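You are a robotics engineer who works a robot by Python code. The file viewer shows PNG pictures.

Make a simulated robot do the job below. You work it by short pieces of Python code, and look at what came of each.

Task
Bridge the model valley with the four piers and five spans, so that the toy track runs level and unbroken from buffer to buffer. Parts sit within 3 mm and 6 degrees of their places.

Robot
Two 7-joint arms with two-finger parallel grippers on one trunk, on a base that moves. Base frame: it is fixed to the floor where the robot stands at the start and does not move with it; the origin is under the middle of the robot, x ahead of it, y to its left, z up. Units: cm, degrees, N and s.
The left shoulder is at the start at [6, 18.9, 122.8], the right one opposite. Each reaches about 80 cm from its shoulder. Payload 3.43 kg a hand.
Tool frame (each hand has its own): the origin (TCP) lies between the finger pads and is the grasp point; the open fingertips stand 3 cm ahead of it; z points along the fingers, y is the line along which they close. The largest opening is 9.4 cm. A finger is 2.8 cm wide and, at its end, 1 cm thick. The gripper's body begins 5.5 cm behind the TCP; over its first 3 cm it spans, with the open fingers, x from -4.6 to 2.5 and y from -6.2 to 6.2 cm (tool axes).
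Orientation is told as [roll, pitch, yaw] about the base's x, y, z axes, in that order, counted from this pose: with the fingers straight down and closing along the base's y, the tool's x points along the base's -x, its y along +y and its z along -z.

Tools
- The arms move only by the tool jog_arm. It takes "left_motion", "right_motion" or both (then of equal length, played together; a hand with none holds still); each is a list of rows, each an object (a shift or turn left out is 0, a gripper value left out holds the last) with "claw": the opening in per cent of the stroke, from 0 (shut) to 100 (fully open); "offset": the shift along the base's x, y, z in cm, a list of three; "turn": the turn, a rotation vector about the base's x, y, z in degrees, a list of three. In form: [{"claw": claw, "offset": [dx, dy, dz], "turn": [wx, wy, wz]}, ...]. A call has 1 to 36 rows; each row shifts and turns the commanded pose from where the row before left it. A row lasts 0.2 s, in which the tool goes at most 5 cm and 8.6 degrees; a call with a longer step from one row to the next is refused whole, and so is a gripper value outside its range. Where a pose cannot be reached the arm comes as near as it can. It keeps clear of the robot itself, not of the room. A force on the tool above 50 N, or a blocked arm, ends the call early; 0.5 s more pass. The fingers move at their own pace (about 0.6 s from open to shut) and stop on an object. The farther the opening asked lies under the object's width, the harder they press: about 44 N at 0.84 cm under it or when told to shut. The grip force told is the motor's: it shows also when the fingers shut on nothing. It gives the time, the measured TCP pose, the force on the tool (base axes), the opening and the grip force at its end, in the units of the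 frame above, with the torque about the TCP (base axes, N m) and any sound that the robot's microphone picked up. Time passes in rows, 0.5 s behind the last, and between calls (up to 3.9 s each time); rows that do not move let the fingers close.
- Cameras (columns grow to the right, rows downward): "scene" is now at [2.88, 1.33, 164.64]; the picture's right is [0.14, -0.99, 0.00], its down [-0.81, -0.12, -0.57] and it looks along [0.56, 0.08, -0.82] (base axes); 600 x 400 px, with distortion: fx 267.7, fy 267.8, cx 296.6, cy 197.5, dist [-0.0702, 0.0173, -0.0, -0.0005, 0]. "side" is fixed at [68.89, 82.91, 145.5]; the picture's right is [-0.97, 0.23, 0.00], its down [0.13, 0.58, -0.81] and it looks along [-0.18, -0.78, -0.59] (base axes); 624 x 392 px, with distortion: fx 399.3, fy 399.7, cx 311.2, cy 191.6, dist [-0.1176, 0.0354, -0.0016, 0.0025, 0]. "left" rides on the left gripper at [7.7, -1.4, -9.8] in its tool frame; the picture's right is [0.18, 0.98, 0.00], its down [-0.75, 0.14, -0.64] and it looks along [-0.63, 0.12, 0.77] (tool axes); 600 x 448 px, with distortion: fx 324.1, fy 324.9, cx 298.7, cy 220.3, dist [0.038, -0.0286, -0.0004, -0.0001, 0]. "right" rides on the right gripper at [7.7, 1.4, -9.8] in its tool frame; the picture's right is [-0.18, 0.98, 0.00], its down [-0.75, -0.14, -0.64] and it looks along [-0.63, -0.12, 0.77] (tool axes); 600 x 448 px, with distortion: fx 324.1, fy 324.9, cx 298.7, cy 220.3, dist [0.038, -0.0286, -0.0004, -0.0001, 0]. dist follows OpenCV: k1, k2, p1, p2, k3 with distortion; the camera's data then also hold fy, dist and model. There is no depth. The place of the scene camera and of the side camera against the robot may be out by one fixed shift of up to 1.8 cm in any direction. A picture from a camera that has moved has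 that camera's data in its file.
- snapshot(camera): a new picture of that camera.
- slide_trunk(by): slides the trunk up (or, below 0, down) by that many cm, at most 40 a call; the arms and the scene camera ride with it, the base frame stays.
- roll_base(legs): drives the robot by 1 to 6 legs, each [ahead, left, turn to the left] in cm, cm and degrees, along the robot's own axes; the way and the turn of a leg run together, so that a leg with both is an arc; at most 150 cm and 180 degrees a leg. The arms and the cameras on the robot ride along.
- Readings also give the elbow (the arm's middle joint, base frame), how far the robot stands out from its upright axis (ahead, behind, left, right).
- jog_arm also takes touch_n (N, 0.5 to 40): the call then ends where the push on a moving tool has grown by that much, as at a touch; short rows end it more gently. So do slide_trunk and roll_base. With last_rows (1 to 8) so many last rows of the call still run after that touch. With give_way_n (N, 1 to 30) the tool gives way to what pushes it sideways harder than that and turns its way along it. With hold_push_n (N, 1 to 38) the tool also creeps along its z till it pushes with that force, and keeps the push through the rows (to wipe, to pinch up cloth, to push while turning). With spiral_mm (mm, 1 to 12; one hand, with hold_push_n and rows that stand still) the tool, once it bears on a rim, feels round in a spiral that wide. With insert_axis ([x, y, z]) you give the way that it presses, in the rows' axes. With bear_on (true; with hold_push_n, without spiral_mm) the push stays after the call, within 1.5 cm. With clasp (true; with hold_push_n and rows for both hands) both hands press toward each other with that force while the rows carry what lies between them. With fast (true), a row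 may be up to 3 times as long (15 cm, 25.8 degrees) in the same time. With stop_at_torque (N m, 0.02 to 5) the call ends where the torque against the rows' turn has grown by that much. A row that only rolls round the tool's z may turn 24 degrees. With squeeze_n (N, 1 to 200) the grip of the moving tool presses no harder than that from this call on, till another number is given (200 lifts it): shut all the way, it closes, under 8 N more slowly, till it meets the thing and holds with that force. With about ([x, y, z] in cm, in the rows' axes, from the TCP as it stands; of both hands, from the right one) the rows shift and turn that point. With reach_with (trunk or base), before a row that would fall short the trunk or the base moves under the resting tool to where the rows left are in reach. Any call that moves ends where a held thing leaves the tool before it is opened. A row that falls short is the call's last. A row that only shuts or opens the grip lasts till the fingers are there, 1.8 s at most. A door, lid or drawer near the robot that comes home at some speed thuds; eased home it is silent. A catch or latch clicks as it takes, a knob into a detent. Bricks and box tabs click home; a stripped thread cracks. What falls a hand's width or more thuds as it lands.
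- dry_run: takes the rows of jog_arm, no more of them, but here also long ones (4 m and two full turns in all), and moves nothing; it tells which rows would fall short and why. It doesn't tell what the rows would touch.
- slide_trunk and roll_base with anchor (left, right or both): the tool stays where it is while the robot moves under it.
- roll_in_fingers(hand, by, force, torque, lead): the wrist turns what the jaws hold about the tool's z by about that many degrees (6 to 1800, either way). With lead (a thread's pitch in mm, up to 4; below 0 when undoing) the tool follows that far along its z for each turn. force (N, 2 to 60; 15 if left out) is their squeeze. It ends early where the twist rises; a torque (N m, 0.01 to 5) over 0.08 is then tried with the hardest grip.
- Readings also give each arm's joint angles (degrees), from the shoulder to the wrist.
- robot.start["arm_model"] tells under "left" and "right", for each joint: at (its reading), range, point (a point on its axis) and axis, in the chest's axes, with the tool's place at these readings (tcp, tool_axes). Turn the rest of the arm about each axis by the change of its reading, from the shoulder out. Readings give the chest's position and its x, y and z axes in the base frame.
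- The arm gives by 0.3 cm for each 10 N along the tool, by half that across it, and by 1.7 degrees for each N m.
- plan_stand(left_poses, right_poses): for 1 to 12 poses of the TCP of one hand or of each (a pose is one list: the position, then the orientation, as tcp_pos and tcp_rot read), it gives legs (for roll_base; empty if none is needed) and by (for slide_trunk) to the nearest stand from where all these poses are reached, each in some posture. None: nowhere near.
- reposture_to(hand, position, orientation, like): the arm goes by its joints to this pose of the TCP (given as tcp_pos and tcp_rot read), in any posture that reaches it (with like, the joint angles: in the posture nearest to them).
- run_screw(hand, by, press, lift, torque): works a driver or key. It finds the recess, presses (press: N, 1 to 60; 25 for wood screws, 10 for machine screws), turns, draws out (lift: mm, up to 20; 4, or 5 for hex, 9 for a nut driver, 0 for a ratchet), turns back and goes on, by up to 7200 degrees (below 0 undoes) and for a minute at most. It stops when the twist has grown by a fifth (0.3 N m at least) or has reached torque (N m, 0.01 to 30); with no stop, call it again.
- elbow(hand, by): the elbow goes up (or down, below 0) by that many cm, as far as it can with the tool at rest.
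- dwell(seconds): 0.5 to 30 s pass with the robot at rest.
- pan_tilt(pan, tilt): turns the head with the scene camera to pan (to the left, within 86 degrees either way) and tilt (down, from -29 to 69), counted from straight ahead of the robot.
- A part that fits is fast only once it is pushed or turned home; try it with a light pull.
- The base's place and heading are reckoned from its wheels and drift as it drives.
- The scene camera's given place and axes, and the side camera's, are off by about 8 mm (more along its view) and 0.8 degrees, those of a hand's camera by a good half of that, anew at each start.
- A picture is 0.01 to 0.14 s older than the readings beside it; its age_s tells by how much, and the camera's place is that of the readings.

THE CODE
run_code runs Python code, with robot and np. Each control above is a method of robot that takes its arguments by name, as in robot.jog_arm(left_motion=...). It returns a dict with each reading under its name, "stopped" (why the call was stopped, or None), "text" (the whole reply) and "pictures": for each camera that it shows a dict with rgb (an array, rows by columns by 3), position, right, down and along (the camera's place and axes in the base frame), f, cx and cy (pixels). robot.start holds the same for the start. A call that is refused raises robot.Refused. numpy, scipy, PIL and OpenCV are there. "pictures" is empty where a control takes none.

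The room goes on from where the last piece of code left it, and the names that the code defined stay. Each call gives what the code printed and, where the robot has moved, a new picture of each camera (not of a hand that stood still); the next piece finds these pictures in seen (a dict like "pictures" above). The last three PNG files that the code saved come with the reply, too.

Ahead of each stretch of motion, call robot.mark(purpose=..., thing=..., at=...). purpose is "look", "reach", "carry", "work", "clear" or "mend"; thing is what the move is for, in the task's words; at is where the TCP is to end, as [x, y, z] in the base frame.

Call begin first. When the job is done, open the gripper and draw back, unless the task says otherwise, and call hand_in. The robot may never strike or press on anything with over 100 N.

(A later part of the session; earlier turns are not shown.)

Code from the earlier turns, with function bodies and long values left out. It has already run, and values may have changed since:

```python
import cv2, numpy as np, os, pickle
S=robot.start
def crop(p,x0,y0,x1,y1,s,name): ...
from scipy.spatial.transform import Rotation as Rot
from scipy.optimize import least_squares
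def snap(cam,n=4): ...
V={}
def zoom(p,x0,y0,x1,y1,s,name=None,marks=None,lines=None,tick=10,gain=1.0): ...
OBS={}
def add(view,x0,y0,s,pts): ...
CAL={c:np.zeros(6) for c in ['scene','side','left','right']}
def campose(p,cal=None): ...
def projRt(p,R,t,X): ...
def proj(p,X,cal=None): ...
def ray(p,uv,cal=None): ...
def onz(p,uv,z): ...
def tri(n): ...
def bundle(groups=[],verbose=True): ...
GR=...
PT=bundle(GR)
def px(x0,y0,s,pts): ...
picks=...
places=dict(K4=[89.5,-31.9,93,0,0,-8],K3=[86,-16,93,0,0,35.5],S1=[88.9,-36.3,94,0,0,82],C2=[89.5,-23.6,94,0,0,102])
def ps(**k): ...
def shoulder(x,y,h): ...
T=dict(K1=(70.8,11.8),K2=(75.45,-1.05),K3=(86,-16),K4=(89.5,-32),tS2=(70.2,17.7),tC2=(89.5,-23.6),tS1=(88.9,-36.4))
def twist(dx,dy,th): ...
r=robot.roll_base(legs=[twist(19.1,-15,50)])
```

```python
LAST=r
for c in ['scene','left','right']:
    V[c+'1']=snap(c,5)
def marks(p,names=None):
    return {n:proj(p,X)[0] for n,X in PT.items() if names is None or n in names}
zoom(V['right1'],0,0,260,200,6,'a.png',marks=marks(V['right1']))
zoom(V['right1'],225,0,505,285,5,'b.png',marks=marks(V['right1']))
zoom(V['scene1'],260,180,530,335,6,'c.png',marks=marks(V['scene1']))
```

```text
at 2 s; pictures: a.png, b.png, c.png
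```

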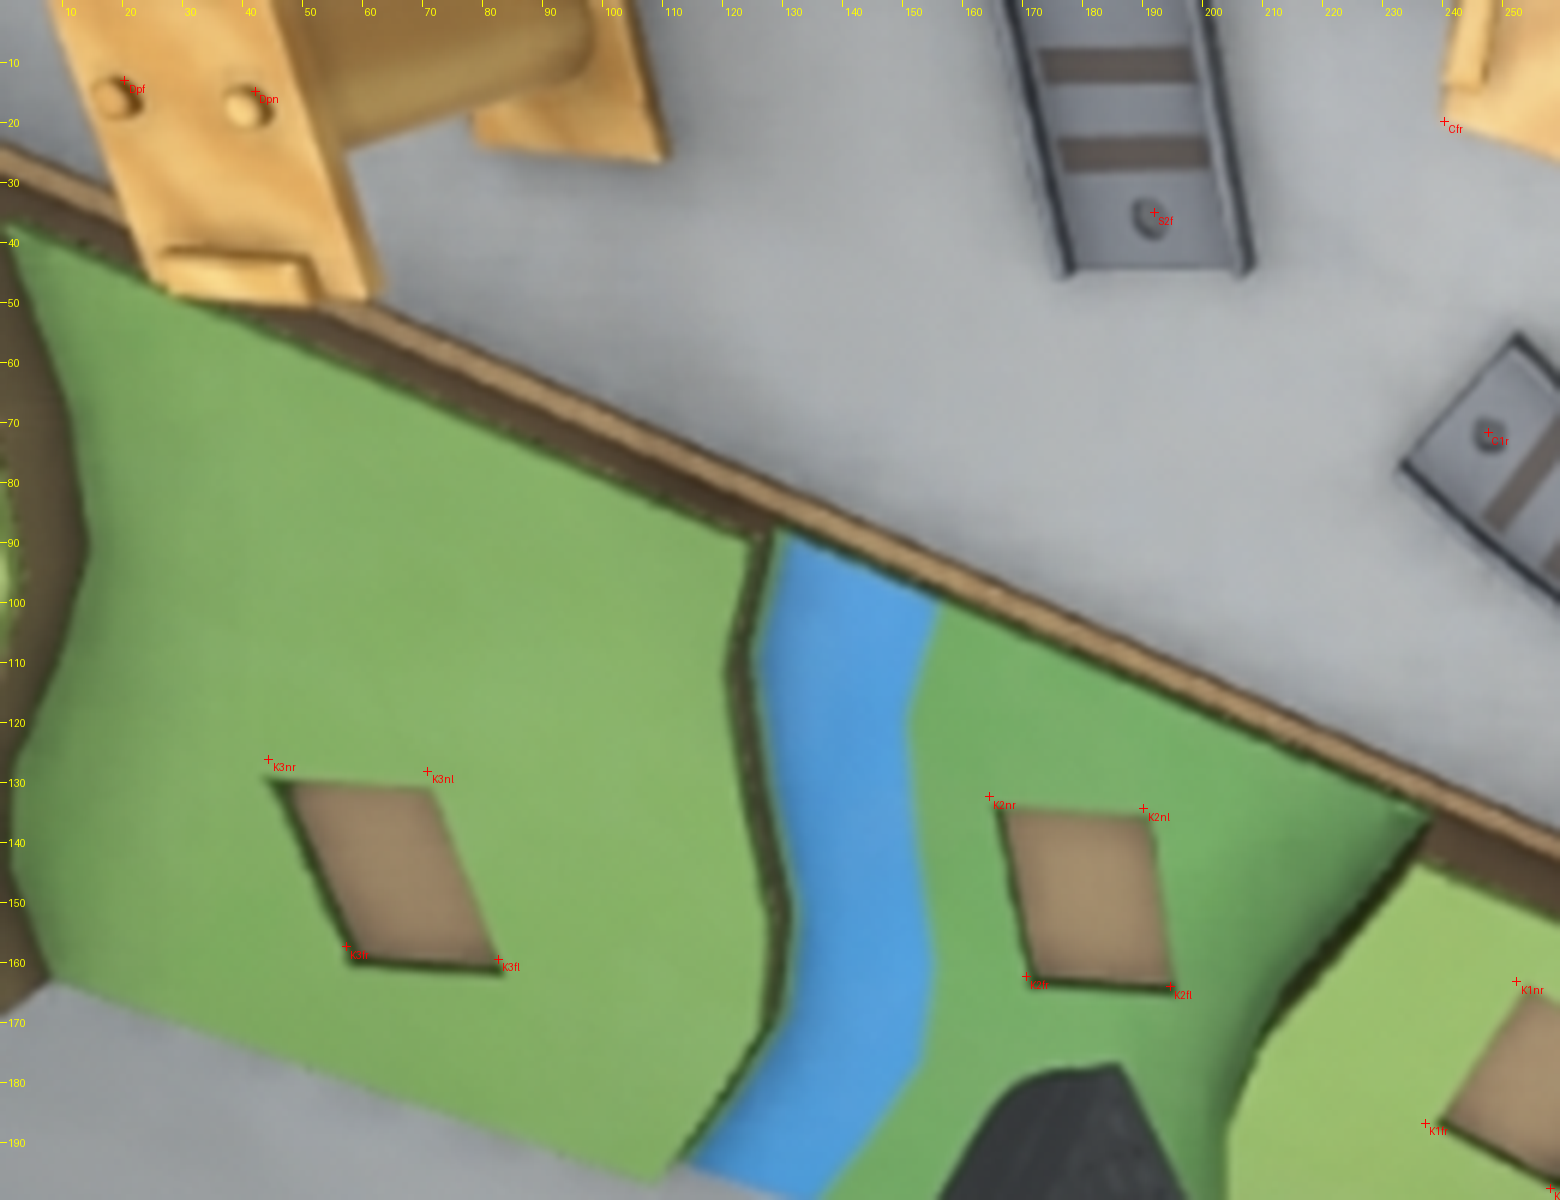

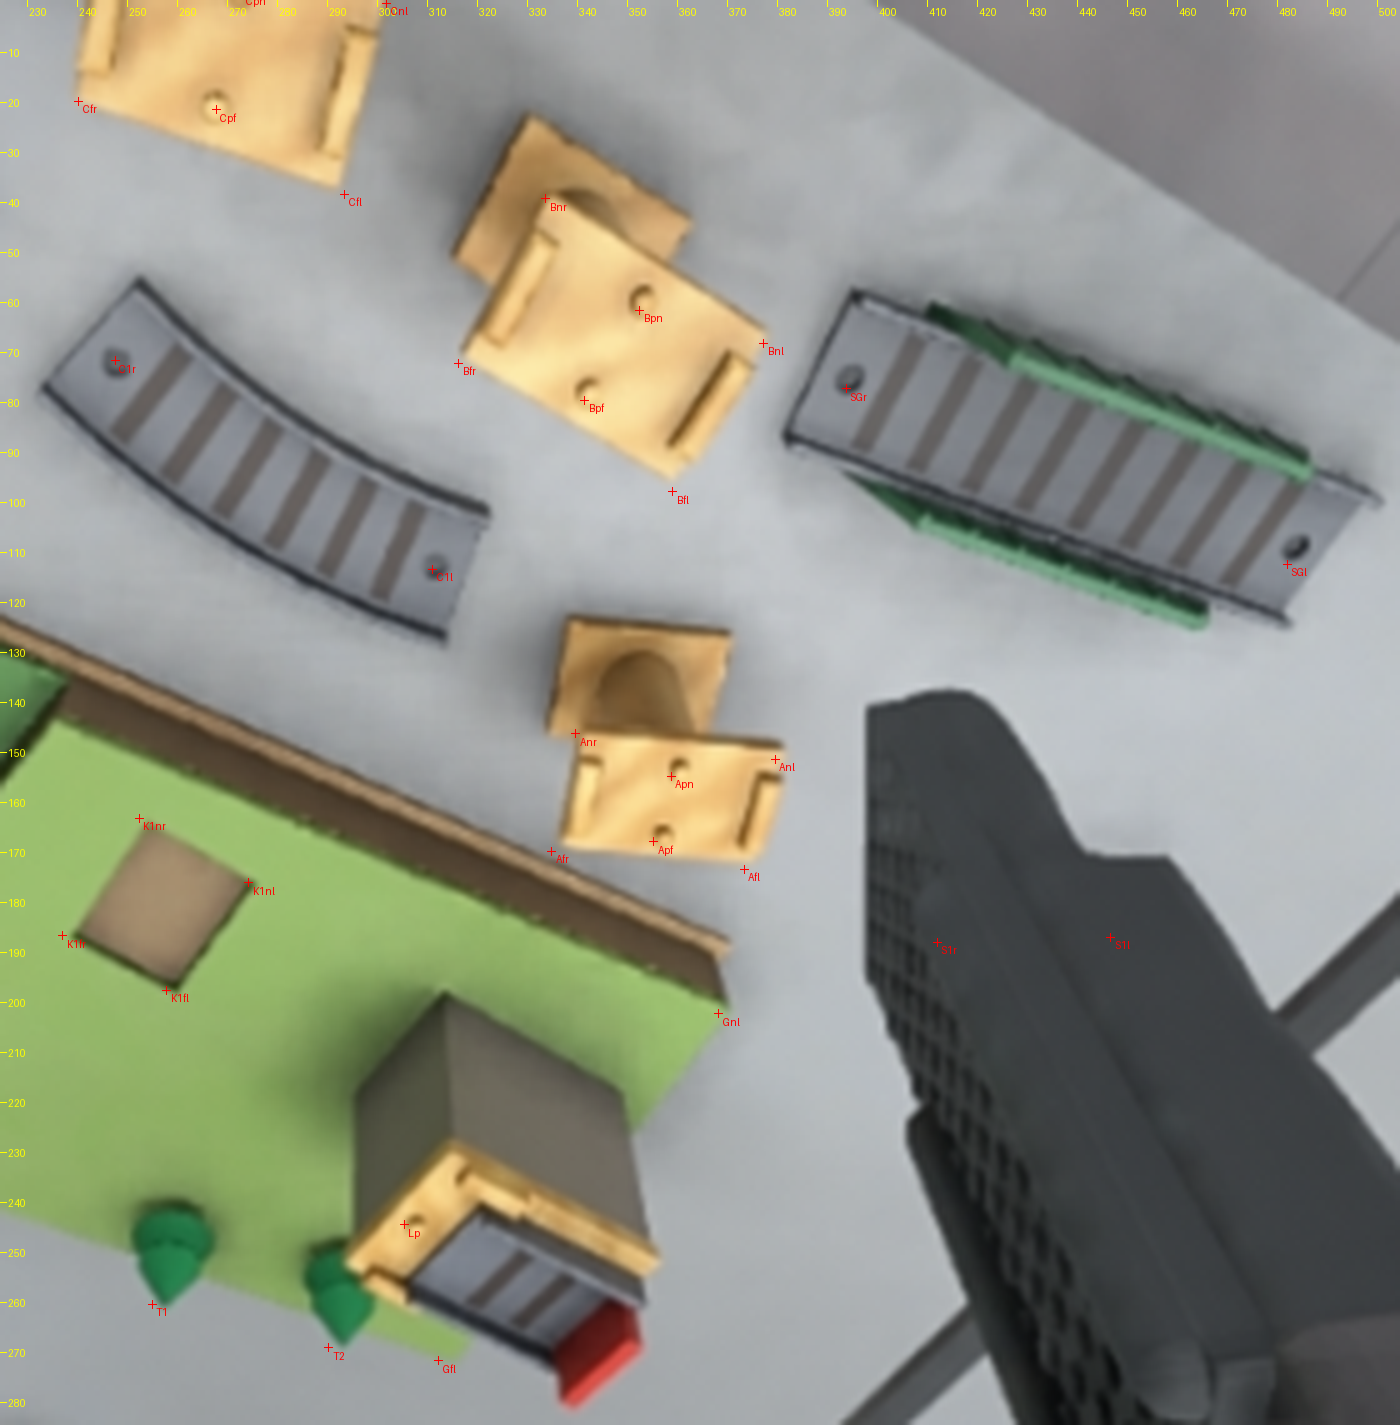

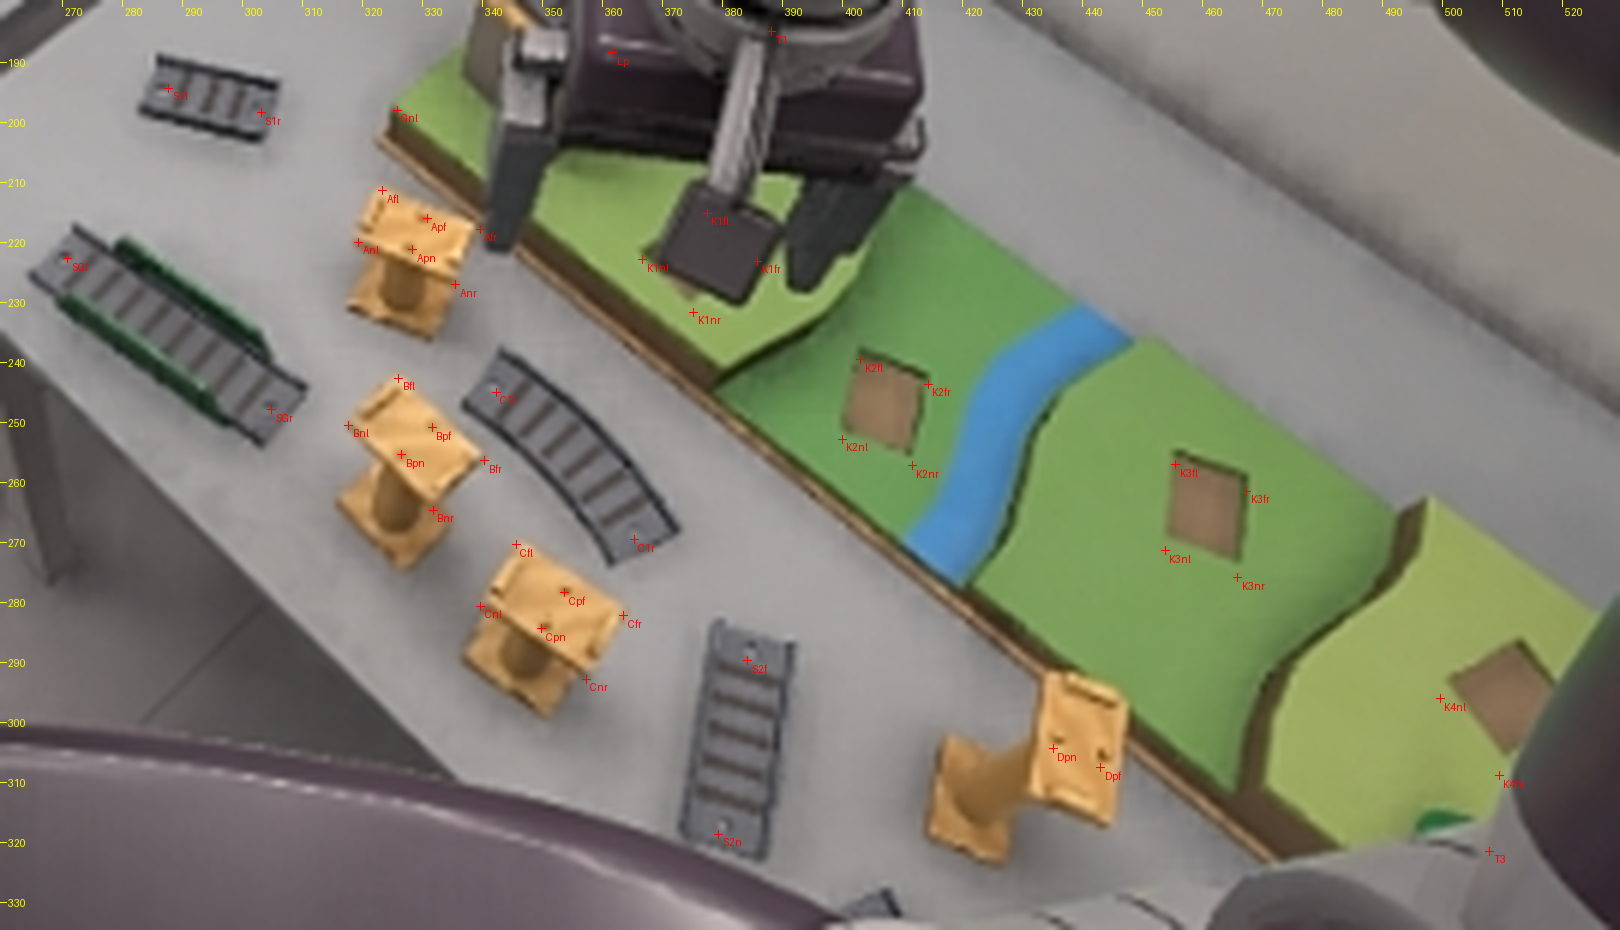

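```python
add('right1',0,0,6,dict(Dpf=(116,97),Dpn=(247,105),S2f=(1150,218),C1r=(1489,435),K3nr=(262,776),K3nl=(433,789),K3fl=(506,977),K3fr=(349,964),K2nr=(993,804),K2nl=(1151,817),K2fl=(1177,996),K2fr=(1027,988)))
add('right1',225,0,5,dict(Cpf=(215,105),Cfr=(75,97),Cfl=(340,188),Bnr=(548,196),Bnl=(767,334),Bfl=(672,480),Bfr=(459,356),Bpn=(643,300),Bpf=(588,391),C1l=(436,567),SGr=(850,380),SGl=(1296,547),
 Anr=(579,738),Anl=(786,749),Afl=(757,863),Afr=(559,847),Apn=(680,769),Apf=(663,835),K1nr=(150,821),K1nl=(256,885),K1fl=(176,992),K1fr=(73,935),Gnl=(730,1006),Lp=(416,1225),T1=(165,1306),T2=(343,1346),Gfl=(462,1360)))
add('scene1',260,180,6,dict(K2fl=(860,348),K2fr=(930,373),K2nr=(911,456),K2nl=(841,428),K3fl=(1173,449),K3fr=(1249,473),K3nr=(1241,563),K3nl=(1165,537),K4nl=(1447,680),K4fl=(1521,638),K4nr=(1507,757),S2f=(750,652),S2n=(722,825),C1l=(497,388),C1r=(636,534),Dpn=(1058,738),Dpf=(1104,753),Gnl=(391,107)))
for v in V: V[v]['stand']=0 if v.endswith('0') else 1
DR={0:np.zeros(3),1:np.zeros(3)}
def basepose(p):
    R=np.array([p['right'],p['down'],p['along']]).T
    U,_,Vt=np.linalg.svd(R); return U@Vt,np.array(p['position'],float)
def rv(v): return cv2.Rodrigues(np.radians(np.asarray(v,float)))[0]
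def Rz(a):
    a=np.radians(a); c,s=np.cos(a),np.sin(a); return np.array([[c,-s,0],[s,c,0],[0,0,1]])
def campose(p,cal=None,adj=None,dr=None):
    c=CAL[p['cam']] if cal is None else cal
    if 'Rt' not in p: p['Rt']=basepose(p)
    R,t=p['Rt']
    t=t+R@c[:3]; R=R@rv(c[3:6])
    a=p.get('adj',np.zeros(6)) if adj is None else adj
    t=t+a[:3]; R=rv(a[3:6])@R
    d=DR[p.get('stand',1)] if dr is None else dr
    Q=Rz(d[2]); o=np.array([50.,0,0]); t=Q@(t-o)+o+[d[0],d[1],0]; R=Q@R
    return R,t
PRI={'scene':[1,1,1.2,.8,.8,.8],'side':[1,1,1.2,.8,.8,.8],'left':[.25,.25,.35,.35,.35,.35],'right':[.25,.25,.35,.35,.35,.35]}
def bundle(groups=[],verbose=True):
    names=sorted({n for o in OBS.values() for n in o if sum(n in q for q in OBS.values())>=2})
    idx={n:i for i,n in enumerate(names)}; cams=list(CAL); views=list(OBS); nv=len(views); o0=27+6*nv
    x0=np.r_[np.concatenate([CAL[c] for c in cams]),DR[0],np.concatenate([V[v].get('adj',np.zeros(6)) for v in views]),np.concatenate([tri(n) for n in names])]
    pre={v:([idx[n] for n in OBS[v] if n in idx],np.array([OBS[v][n] for n in OBS[v] if n in idx])) for v in views}
    def res(x):
        X=x[o0:].reshape(-1,3); r=[x[24:27]/.6,x[27:o0]/.08]
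        for i,c in enumerate(cams): r.append(x[6*i:6*i+6]/PRI[c])
        for j,v in enumerate(views):
            p=V[v]; i=cams.index(p['cam'])
            R,t=campose(p,x[6*i:6*i+6],x[27+6*j:33+6*j],x[24:27] if p['stand']==0 else None)
            e=((projRt(p,R,t,X[pre[v][0]])-pre[v][1])/0.35).ravel()
            r.append(e/(1+e*e/4)**.25)
        for g in groups:
            z=X[[idx[n] for n in g if n in idx],2]; r.append((z-z.mean())/0.03)
        return np.concatenate(r)
    s=least_squares(res,x0)
    for i,c in enumerate(cams): CAL[c]=s.x[6*i:6*i+6]
    DR[0]=s.x[24:27]
    for j,v in enumerate(views): V[v]['adj']=s.x[27+6*j:33+6*j]
    X=s.x[o0:].reshape(-1,3)
    PT={n:X[idx[n]] for n in names}
    if verbose:
        sd=np.sqrt(np.diag(np.linalg.inv(s.jac.T@s.jac)))
        for i,c in enumerate(cams): print(c,CAL[c].round(2),sd[6*i:6*i+6])
        print('drift',DR[0])
        for v,o in OBS.items():
            e={n:np.linalg.norm(proj(V[v],PT[n])[0]-o[n]) for n in o if n in PT}
            print(v,V[v]['adj'],'rms',np.sqrt(np.mean(np.square(list(e.values())))).round(2),{n:round(float(q),1) for n,q in e.items() if q>.9})
    return PT
PT=bundle(GR)
for n,X in PT.items(): print(n,X.round(2),end='; ')
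```

```text
scene [ 0.93 -0.22  0.93 -0.61  0.41 -0.51] [0.28 0.28 0.44 0.16 0.18 0.19]
side [-0.38  1.54 -0.02 -0.17 -0.24 -0.29] [0.43 0.41 0.67 0.13 0.22 0.19]
left [-0.15  0.17 -0.05 -0.48 -0.15 -0.24] [0.21 0.19 0.25 0.15 0.18 0.18]
right [ 0.07 -0.22 -0.3   0.24 -0.   -0.05] [0.22 0.19 0.24 0.12 0.17 0.17]
drift [-0.16  0.18  0.74]
scene0 [ 0.03  0.    0.02 -0.03 -0.05  0.02] rms 0.43 {'Anl': 1.0, 'Cnl': 1.1}
side0 [ 0.    0.01 -0.01  0.    0.    0.  ] rms 0.4 {'Cnr': 1.4}
left0 [ 0.01 -0.01  0.01 -0.01 -0.03  0.  ] rms 0.32 {'Anr': 0.9}
right0 [-0.05  0.01  0.02 -0.02  0.02  0.  ] rms 0.57 {'Bfl': 1.9, 'Anr': 1.5, 'Anl': 1.2}
right1 [ 0.02  0.02 -0.02  0.02  0.01  0.  ] rms 0.42 {'Bnr': 0.9, 'Anr': 1.3, 'Gfl': 1.4}
scene1 [-0.01 -0.03 -0.02 -0.03  0.05 -0.02] rms 0.25 {}
Afl [54.84 24.26 83.48]; Afr [58.35 19.21 83.48]; Anl [51.73 22.04 83.46]; Anr [55.2  16.98 83.44]; Apf [55.96 21.24 83.7 ]; Apn [54.09 19.98 83.72]; Bfl [48.07 12.78 86.32]; Bfr [49.35  6.76 86.33]; Bnl [44.35 11.95 86.3 ]; Bnr [45.57  5.96 86.31]; Bpf [47.92  9.57 86.6 ]; Bpn [45.72  9.12 86.62]; C1l [56.41 12.68 75.49]; C1r [57.97  1.24 75.5 ]; C2l [ 54.63 -20.91  75.49]; C2r [ 57.17 -35.13  75.49]; Cfl [48.68  2.56 84.9 ]; Cfr [51.15 -3.09 84.91]; Cnl [45.28  0.96 84.9 ]; Cnr [47.67 -4.6  84.9 ]; Cpf [49.21 -0.64 85.17]; Cpn [47.15 -1.52 85.18]; Dpf [ 64.79 -20.58  88.1 ]; Dpn [ 63.52 -18.81  88.01]; Gfl [81.45 35.83 79.31]; Gnl [60.72 30.68 79.29]; Gnr [ 80.64 -50.16  80.81]; K1fl [73.12 14.74 79.4 ]; K1fr [73.54 10.56 79.39]; K1nl [67.63 14.2  79.4 ]; K1nr [67.99  9.97 79.4 ]; K2fl [76.52  2.93 76.56]; K2fr [79.06 -0.51 76.57]; K2nl [71.96 -0.37 76.57]; K2nr [74.42 -3.81 76.56]; K3fl [ 87.2  -11.94  78.06]; K3fr [ 89.66 -15.4   78.05]; K3nl [ 82.64 -15.23  78.05]; K3nr [ 85.12 -18.69  78.06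]; K4fl [ 93.01 -29.56  80.95]; K4nl [ 87.44 -28.69  80.96]; K4nr [ 86.85 -32.91  80.95]; Lp [69.47 22.89 88.94]; S1l [50.11 41.63 75.5 ]; S1r [54.5  36.89 75.49]; S2f [59.15 -7.43 75.49]; S2n [ 51.99 -13.62  75.49]; SGl [38.33 33.45 75.49]; SGr [44.16 18.47 75.48]; T1 [82.32 21.39 84.23]; T2 [79.7  28.08 84.23]; T3 [ 79.64 -33.59  85.74];
at 2 s; pictures: none, as the robot has not moved
```

```python
CMD=np.array([48.62,3.36,117.47,50.55]); CLAW=100.
def rounded(W,rad):
    # polyline in (x,y,z,yaw) with rounded corners
    W=[np.array(w,float) for w in W]; out=[W[0]]
    for i in range(1,len(W)-1):
        a,b,c=W[i-1],W[i],W[i+1]
        la=np.linalg.norm((b-a)[:3]); lc=np.linalg.norm((c-b)[:3])
        ra=min(rad,la*(.8 if i==1 else .5))/max(la,1e-6); rc=min(rad,lc*(.8 if i==len(W)-2 else .5))/max(lc,1e-6)
        p0=b+(a-b)*ra; p2=b+(c-b)*rc
        for t in np.linspace(0,1,15): out.append((1-t)**2*p0+2*t*(1-t)*b+t*t*p2)
    out.append(W[-1]); return np.array(out)
def plan(W,claw=None,vmax=4.0,wmax=7.5,rad=6,ramp=3,clawspan=(0.1,0.9),start=None,nmin=2):
    P=rounded([CMD if start is None else start]+list(W),rad)
    d=np.diff(P,axis=0); ds=np.maximum(np.linalg.norm(d[:,:3],axis=1)/vmax,np.abs(d[:,3])/wmax)+1e-9
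    s=np.r_[0,np.cumsum(ds)]
    n=nmin
    while True:
        k=np.arange(n)+.5; w=np.minimum(1,np.minimum(k,n-k)/ramp); w=np.sin(w*np.pi/2)
        if w.sum()>=s[-1]: break
        n+=1
    q=np.r_[0,np.cumsum(w)]/w.sum()*s[-1]
    Q=np.array([np.interp(q,s,P[:,j]) for j in range(4)]).T
    rows=[]
    for i in range(n):
        dd=Q[i+1]-Q[i]; row=dict(offset=[float(a) for a in dd[:3]],turn=[0.,0.,float(dd[3])])
        if claw is not None:
            f=np.clip(((i+1)/n-clawspan[0])/(clawspan[1]-clawspan[0]),0,1)
            if f>0: row['claw']=float(CLAW+(claw-CLAW)*f)
        rows.append(row)
    return rows,Q
def show(r):
    print('t',r['t'],'stopped',r['stopped'],'pos',r['right_tcp_pos'],'rot',r['right_tcp_rot'],'F',r['right_force'],'T',r['right_torque'],'w',r['right_gripper_width'],'gf',r['right_finger_force'],'\n q',r['right_joint angles'],'chest',r['chest position'],'cmd',CMD)
    known=('t:','left_','right_','trunk travel','robot x','stands out','chest','head pan')
    for l in r['text'].split('\n'):
        if not l.startswith(known): print('  >',l)
def dry(rows):
    t=robot.dry_run(right_motion=rows)['text']; print('dry:',t); return t
def run(rows,**k):
    global CMD,CLAW,LAST
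    r=robot.jog_arm(right_motion=rows,**k); LAST=r
    if r['stopped'] is None:
        for row in rows:
            CMD=CMD+np.r_[row.get('offset',[0,0,0]),row.get('turn',[0,0,0])[2]]
    else:
        CMD=np.r_[r['right_tcp_pos'],CMD[3]+((r['right_tcp_rot'][2]-CMD[3]+180)%360-180)]
    for row in rows: CLAW=row.get('claw',CLAW)
    show(r); return r
def look(name,n=4,cam='right'):
    p=snap(cam,n); p['stand']=STAND; p['read']={k:v for k,v in LAST.items() if k not in('pictures','text')}; p['cmd']=CMD.copy(); V[name]=p; return p
STAND=1
rows,Q=plan([[46.85,9.36,100,101.6],[46.85,9.36,93.5,101.6]],claw=66)
print(len(rows)); dry(rows)
```

```text
11
dry: every row is in reach
at 2 s; pictures: scene, side
```

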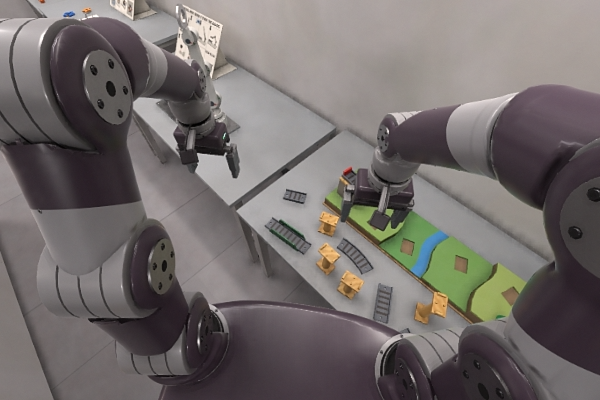

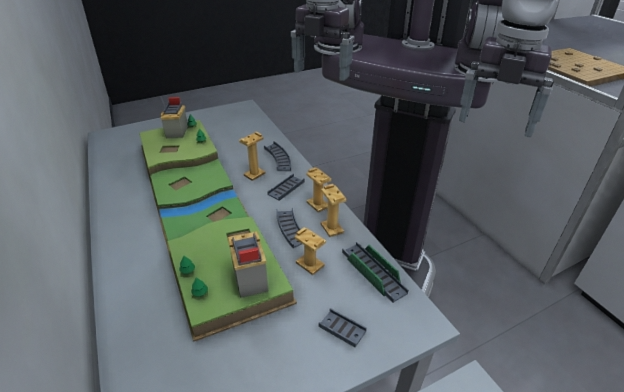

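```python
robot.mark(purpose='reach',thing='pier',at=[46.85,9.36,88.2])
run(rows)
p=look('rB')
zoom(p,0,0,600,330,3,'a.png',marks=marks(p),tick=20)
```

```text
t 5.8 stopped None pos [46.69, 9.34, 93.83] rot [0.1, 0.0, 101.5] F [-0.4, -0.3, -0.1] T [-0.01, 0.02, -0.01] w 6.17 gf 0.2 
 q [-23.5, 33.9, 28.7, 105.5, 0.0, 11.8, -27.4] chest [19.12, -15.36, 122.65] cmd [ 46.85   9.36  93.5  101.6 ]
  > right joints allow a turn about the tool's z of: [200.0, -140.0]
at 6 s; pictures: scene, right, side, a.png
```

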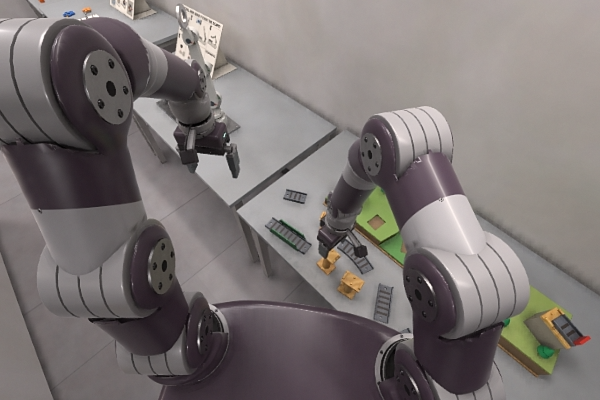

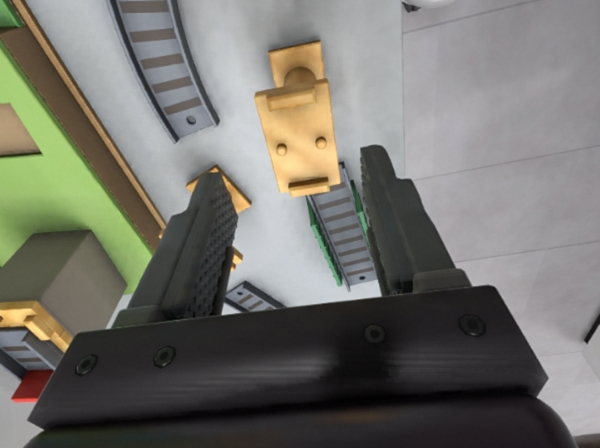

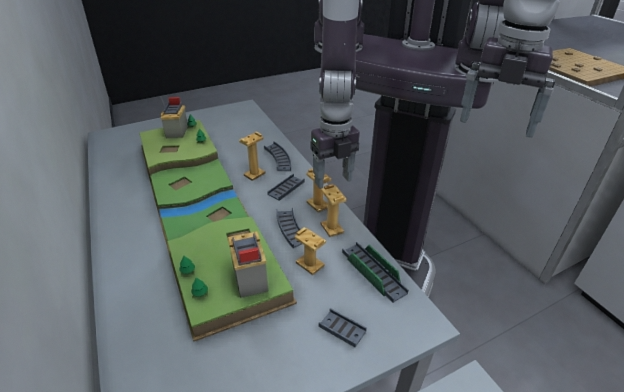

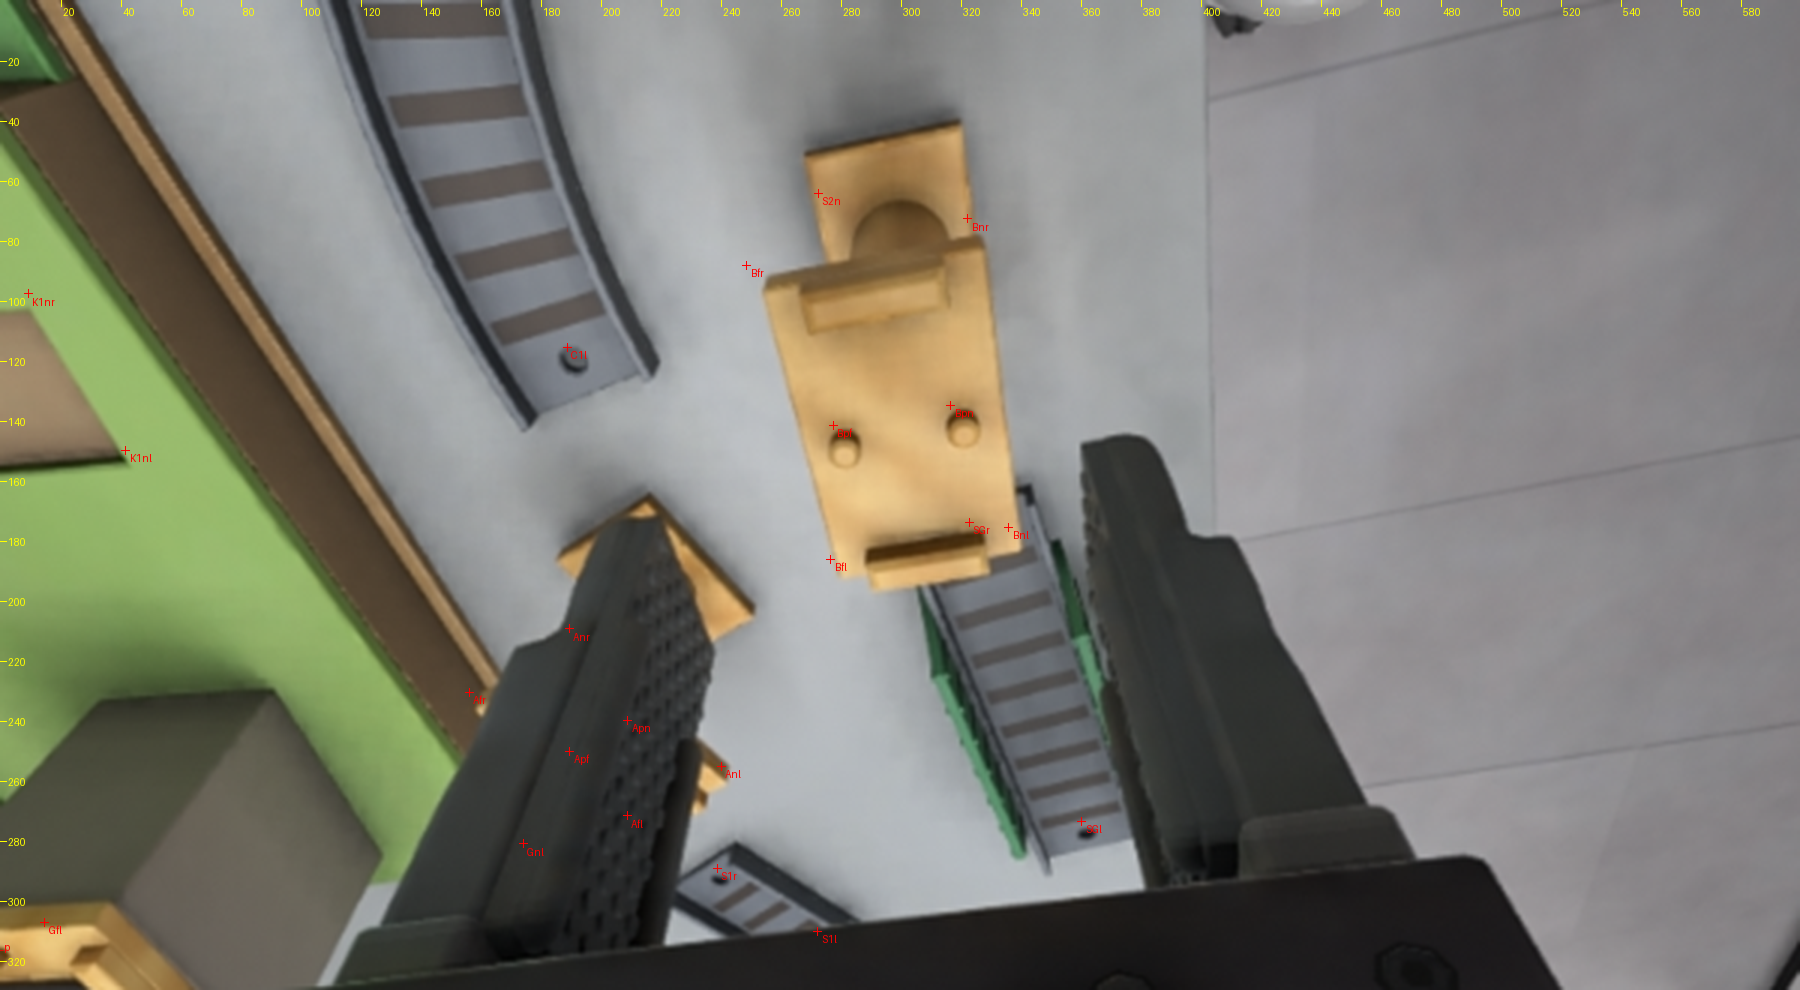

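```python
def toolRt(read):
    r=read['right_tcp_rot']; R=Rot.from_euler('xyz',r,degrees=True).as_matrix()@np.diag([-1.,1,-1]); return R,np.array(read['right_tcp_pos'])
for v,rd in[('right0',S),('right1',None),('rB',V['rB']['read'])]:
    if rd is None: rd={'right_tcp_pos':[48.62,3.36,117.47],'right_tcp_rot':[0,.1,50.7]}
    R,t=toolRt(rd); Rc,tc=basepose(V[v]); print(v,(tc-t)@R); print((R.T@Rc).T.round(4).tolist())
Rt_,tt_=toolRt(V['rB']['read']); Rc,tc=basepose(V['rB'])
RC0=Rt_.T@Rc; TC0=np.array([7.7,1.4,-9.8])
def projtool(X,cal=None):
    c=CAL['right'] if cal is None else cal
    return projRt(V['rB'],RC0@rv(c[3:]),TC0+RC0@c[:3],X)
def fm(w,cal=None): return {f'{x},{s}':projtool([x,s*w/2,3],cal)[0] for x in(1.4,-1.4) for s in(-1,1)}
zoom(V['rB'],160,120,420,240,6,'a.png',marks=fm(6.17),gain=1.8)
zoom(V['right1'],150,120,450,240,5,'b.png',marks=fm(9.41),gain=1.8)
zoom(V['rB'],240,30,360,210,8,'c.png')
```

```text
right0 [ 7.69  1.46 -9.79]
[[-0.1828, 0.9831, -0.0017], [-0.7527, -0.1411, -0.643], [-0.6324, -0.1163, 0.7659]]
right1 [ 7.77  1.46 -9.74]
[[-0.1858, 0.9826, 0.0008], [-0.7543, -0.1421, -0.641], [-0.6297, -0.1197, 0.7675]]
rB [ 7.67  1.36 -9.76]
[[-0.1857, 0.9826, 0.0011], [-0.7535, -0.1417, -0.642], [-0.6306, -0.1201, 0.7667]]
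at 6 s; pictures: a.png, b.png, c.png
```

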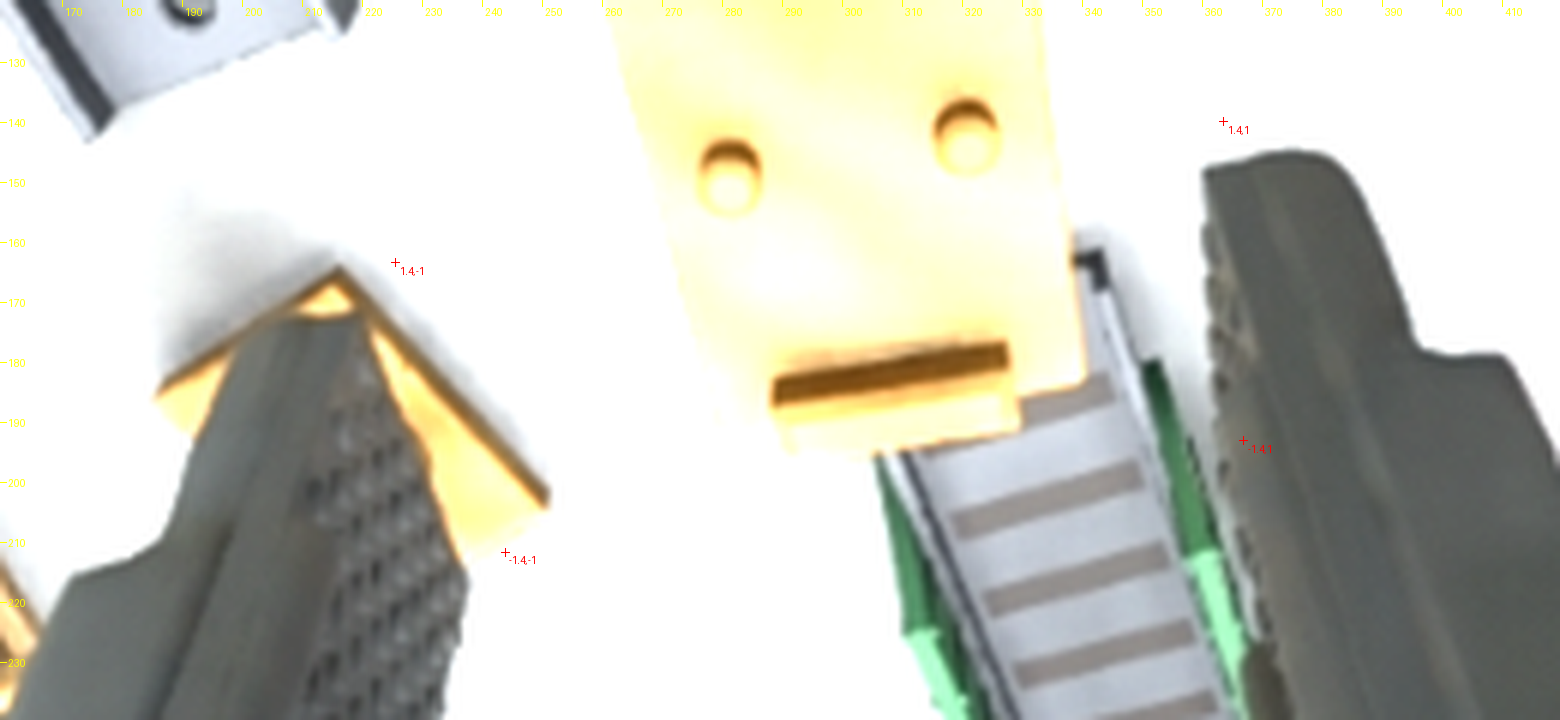

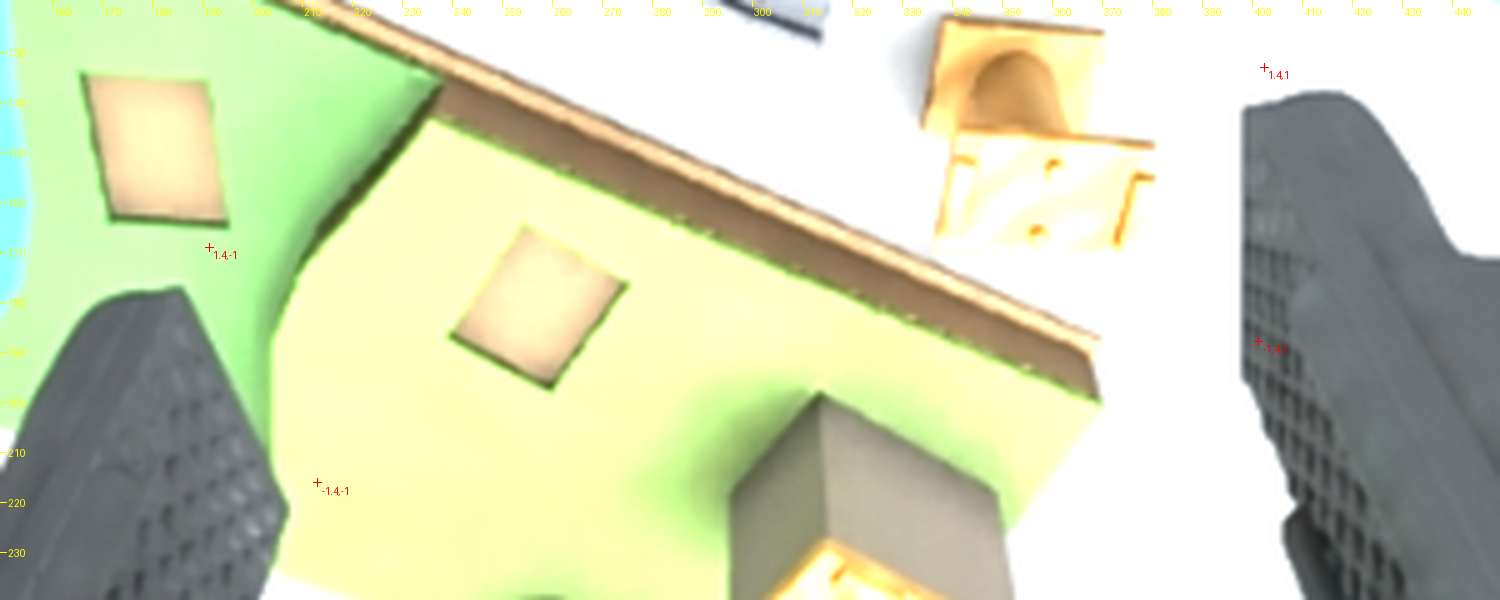

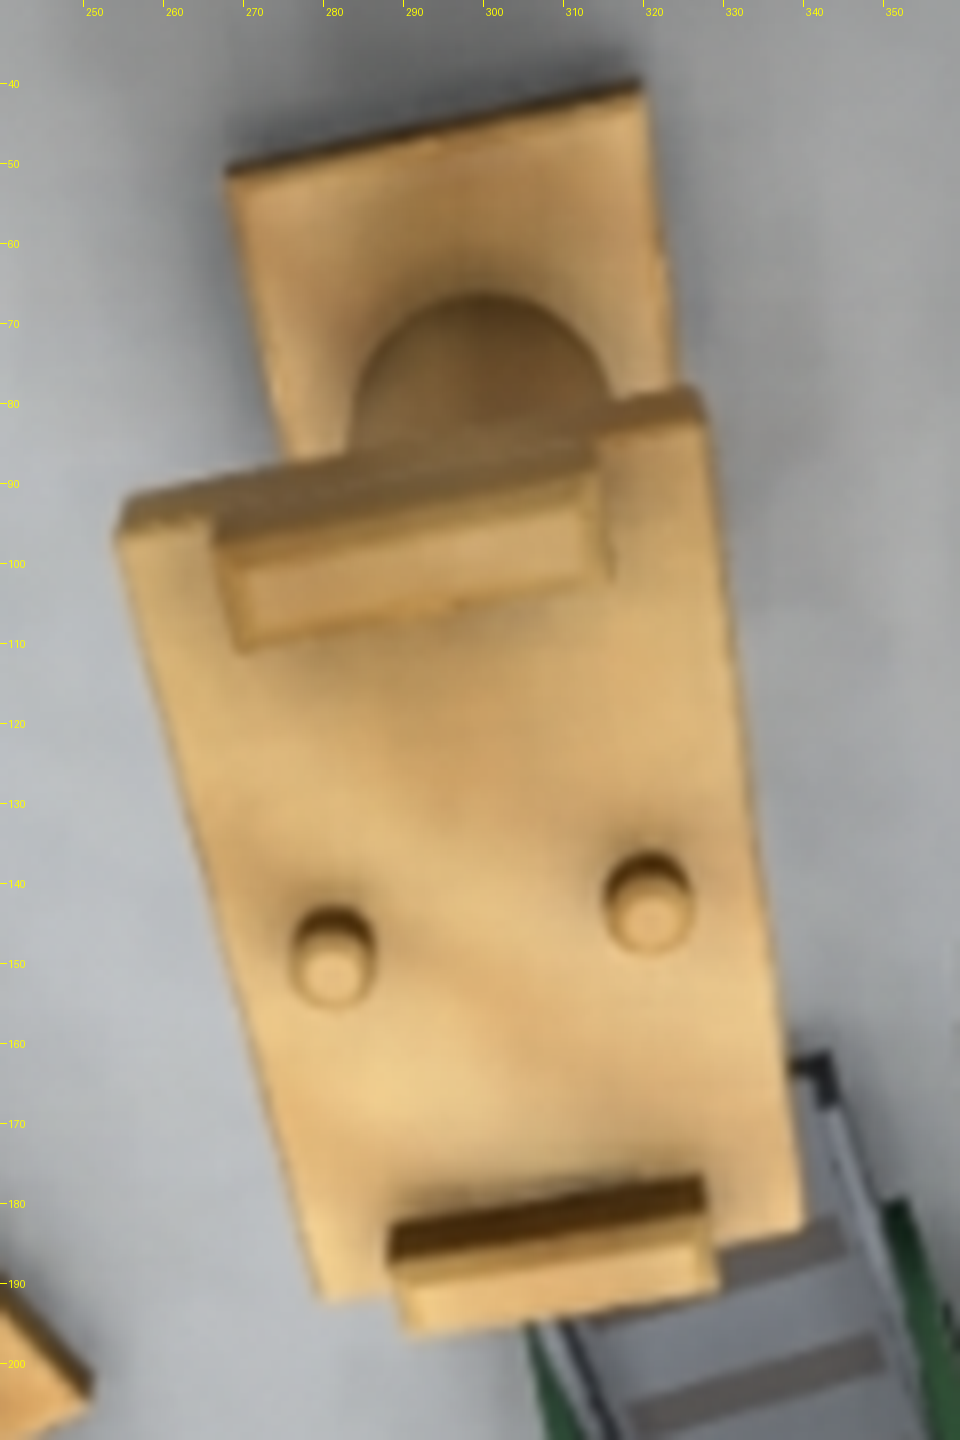

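```python
add('rB',240,30,8,dict(Bfr=(113,540),Bnr=(708,421),Bnl=(806,1226),Bfl=(325,1303),Bpf=(333,975),Bpn=(650,918)))
add('rB',0,0,3,dict(C1l=(573,359),K1nr=(30,309),K1nl=(128,464),S1r=(720,879),SGl=(1087,832)))
FING=[]  # (sx,sy,width,uv)
for (sx,sy),uv in zip([(1,-1),(-1,-1),(1,1)],px(160,120,6,[(357,312),(469,578),(1203,167)])): FING.append((sx,sy,6.19,uv))
for (sx,sy),uv in zip([(1,-1),(-1,-1),(1,1),(-1,1)],px(150,120,5,[(181,286),(289,510),(1242,108),(1241,376)])): FING.append((sx,sy,9.41,uv))
RC0=np.array([[-0.1850,0.9827,0],[-0.7535,-0.1418,-0.642],[-0.6309,-0.1188,0.7667]]).T
U,_,Vt=np.linalg.svd(RC0); RC0=U@Vt
PAR={};PRIOR={};BLK={}
def par(n,v,s,mean=None):
    v=np.atleast_1d(np.array(v,float)); PAR[n]=v.copy(); PRIOR[n]=(v.copy() if mean is None else np.zeros(len(v))+mean,np.zeros(len(v))+s)
for c in CAL: par('cal_'+c,CAL[c],PRI[c],0)
par('dr0',DR[0],.6,0); par('dr1',[0,0,0],1e-3,0); par('fing',[1.37,3.0,0,0],[.05,.08,.05,.08])
def vnames(v): return ['cal_'+V[v]['cam'],'adj_'+v,'dr%d'%V[v]['stand']]
def regview(v):
    if 'adj_'+v not in PAR: par('adj_'+v,np.zeros(6),[.12,.12,.12,.1,.1,.1])
def vpose(v,P=None):
    P=P or PAR; n=vnames(v); return campose(V[v],P[n[0]],P[n[1]],P[n[2]])
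def vproj(v,X,P=None):
    R,t=vpose(v,P); return projRt(V[v],R,t,X)
def tpose(P=None):
    c=(P or PAR)['cal_right']; return RC0@rv(c[3:]),TC0+RC0@c[:3]
def fingres(P):
    a,z,dw,x0=P['fing']; R,t=tpose(P)
    X=np.array([[sx*a+x0,sy*(w+dw)/2,z] for sx,sy,w,uv in FING])
    return ((projRt(V['rB'],R,t,X)-np.array([f[3] for f in FING]))/.6).ravel()
BLK['fing']=(['fing','cal_right'],fingres)
for v in V: regview(v)
def addpts():
    names=sorted({n for o in OBS.values() for n in o if sum(n in q for q in OBS.values())>=2})
    for n in names:
        if 'X'+n not in PAR: par('X'+n,PT[n] if n in PT else tri(n),20)
    for v,o in OBS.items():
        regview(v); ns=[n for n in o if n in names]
        if not ns: continue
        uv=np.array([o[n] for n in ns])
        BLK['pts_'+v]=(vnames(v)+['X'+n for n in ns],lambda P,v=v,ns=ns,uv=uv:((vproj(v,np.array([P['X'+n] for n in ns]),P)-uv)/.45).ravel())
addpts()
for i,g in enumerate(GR):
    g=[n for n in g if 'X'+n in PAR]
    BLK['lev%d'%i]=(['X'+n for n in g],lambda P,g=g:(lambda z:(z-z.mean())/.03)(np.array([P['X'+n][2] for n in g])))
SD={}
def solve(free=None,it=4,blocks=None,quiet=False):
    names=[n for n in PAR if free is None or n in free]
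    off={};k=0
    for n in names: off[n]=k; k+=len(PAR[n])
    bl=[b for nm,b in BLK.items() if (blocks is None or nm in blocks) and any(n in off for n in b[0])]
    for _ in range(it):
        H=np.zeros((k,k)); g=np.zeros(k); cost=0
        for n in names:
            m,s=PRIOR[n]; i=np.arange(off[n],off[n]+len(m)); H[i,i]+=1/s**2; g[i]+=(PAR[n]-m)/s**2
        for ns,f in bl:
            r=f(PAR); J=[];I=[]
            for n in dict.fromkeys(ns):
                if n not in off: continue
                for j in range(len(PAR[n])):
                    if PRIOR[n][1][j]<=1.1e-3: continue
                    o=PAR[n][j]; PAR[n][j]=o+1e-3; J.append((f(PAR)-r)/1e-3); PAR[n][j]=o; I.append(off[n]+j)
            if not I or not len(r): continue
            J=np.array(J).T; w=1/(1+(r/2.)**2); cost+=np.sum(np.log1p((r/2)**2))*4
            H[np.ix_(I,I)]+=J.T@(J*w[:,None]); g[I]+=J.T@(w*r)
        C=np.linalg.inv(H); d=-C@g
        for n in names: PAR[n]=PAR[n]+d[off[n]:off[n]+len(PAR[n])]; SD[n]=np.sqrt(np.diag(C)[off[n]:off[n]+len(PAR[n])])
        if np.abs(d).max()<2e-3: break
    sync()
    if not quiet: print('cost',round(cost,1),'last step',np.abs(d).max().round(3))
def sync():
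    for c in CAL: CAL[c]=PAR['cal_'+c].copy()
    for n in PAR:
        if n.startswith('dr'): DR[int(n[2:])]=PAR[n].copy()
        if n.startswith('adj_'): V[n[4:]]['adj']=PAR[n].copy()
        if n.startswith('X'): PT[n[1:]]=PAR[n].copy()
solve(it=8)
for n in PAR:
    if not n.startswith('X'): print(n,PAR[n],SD[n])
print(fingres(PAR)*.6)
for n,X in PT.items(): print(n,X.round(2),end='; ')
```

```text
cost 168.0 last step 0.001
cal_scene [ 0.75  0.07  1.48 -0.56  0.42 -0.5 ] [0.27 0.29 0.3  0.17 0.18 0.16]
cal_side [ 0.04  1.23  0.85 -0.19 -0.23 -0.28] [0.35 0.3  0.5  0.15 0.19 0.18]
cal_left [-0.2  -0.06 -0.09 -0.46 -0.13 -0.23] [0.18 0.17 0.18 0.16 0.17 0.16]
cal_right [ 0.28 -0.53 -0.25  0.15  0.01 -0.07] [0.04 0.08 0.1  0.1  0.13 0.11]
dr0 [-0.18  0.1   0.68] [0.16 0.15 0.11]
dr1 [0. 0. 0.] [0. 0. 0.]
fing [ 1.35  2.96  0.05 -0.  ] [0.02 0.08 0.04 0.07]
adj_scene0 [ 0.05 -0.01  0.02 -0.04 -0.04  0.03] [0.11 0.11 0.11 0.09 0.09 0.09]
adj_side0 [ 0.    0.   -0.02  0.    0.    0.01] [0.12 0.12 0.12 0.1  0.1  0.1 ]
adj_left0 [-0.01 -0.05 -0.   -0.01 -0.04  0.01] [0.11 0.11 0.11 0.1  0.1  0.1 ]
adj_right0 [-0.05  0.06  0.07  0.    0.04 -0.02] [0.11 0.11 0.09 0.08 0.08 0.09]
adj_scene1 [-0.02 -0.03 -0.03 -0.02  0.05 -0.03] [0.11 0.11 0.11 0.09 0.09 0.09]
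adj_left1 [0. 0. 0. 0. 0. 0.] [0.12 0.12 0.12 0.1  0.1  0.1 ]
adj_right1 [-0.06  0.08  0.04  0.01  0.03 -0.06] [0.09 0.09 0.08 0.08 0.08 0.08]
adj_rB [ 0.09 -0.05 -0.08  0.05 -0.01  0.07] [0.09 0.09 0.1  0.09 0.09 0.08]
[ 0.55 -0.45  0.19  1.28 -0.55  0.38 -0.19 -0.11 -0.08  0.11  0.28 -0.   -0.17 -1.3 ]
Afl [54.4  24.07 83.82]; Afr [57.86 19.08 83.83]; Anl [51.32 21.88 83.81]; Anr [54.73 16.86 83.8 ]; Apf [55.49 21.08 84.06]; Apn [53.65 19.83 84.08]; Bfl [47.7  12.67 86.61]; Bfr [48.92  6.78 86.63]; Bnl [44.   11.88 86.61]; Bnr [45.2   6.   86.62]; Bpf [47.54  9.58 86.98]; Bpn [45.36  9.13 86.97]; C1l [55.95 12.59 75.92]; C1r [57.47  1.31 75.93]; C2l [ 54.14 -20.57  75.93]; C2r [ 56.64 -34.65  75.93]; Cfl [48.27  2.62 85.25]; Cfr [50.71 -2.96 85.25]; Cnl [44.91  1.04 85.25]; Cnr [47.27 -4.45 85.25]; Cpf [48.8  -0.54 85.5 ]; Cpn [46.76 -1.41 85.53]; Dpf [ 64.18 -20.27  88.4 ]; Dpn [ 62.93 -18.51  88.32]; Gfl [80.73 35.48 79.71]; Gnl [60.21 30.41 79.69]; Gnr [ 79.83 -49.54  81.19]; K1fl [72.47 14.64 79.79]; K1fr [72.88 10.51 79.79]; K1nl [67.05 14.08 79.79]; K1nr [67.41  9.92 79.79]; K2fl [75.8   2.96 77.01]; K2fr [78.31 -0.43 77.01]; K2nl [71.29 -0.29 77.01]; K2nr [73.72 -3.69 77.01]; K3fl [ 86.35 -11.74  78.49]; K3fr [ 88.78 -15.15  78.49]; K3nl [ 81.84 -14.98  78.48]; K3nr [ 84.29 -18.41  78.49]; K4fl [ 92.07 -29.15  81.36]; K4nl [ 86.56 -28.29  81.37]; K4nr [ 85.97 -32.45  81.36]; Lp [68.86 22.7  89.24]; S1l [49.74 41.25 75.93]; S1r [54.09 36.57 75.93]; S2f [58.63 -7.26 75.93]; S2n [ 51.54 -13.38  75.93]; SGl [38.07 33.17 75.92]; SGr [43.83 18.35 75.92]; T1 [81.56 21.22 84.58]; T2 [78.99 27.82 84.58]; T3 [ 78.86 -33.14  86.07];
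at 6 s; pictures: none, as the robot has not moved
```

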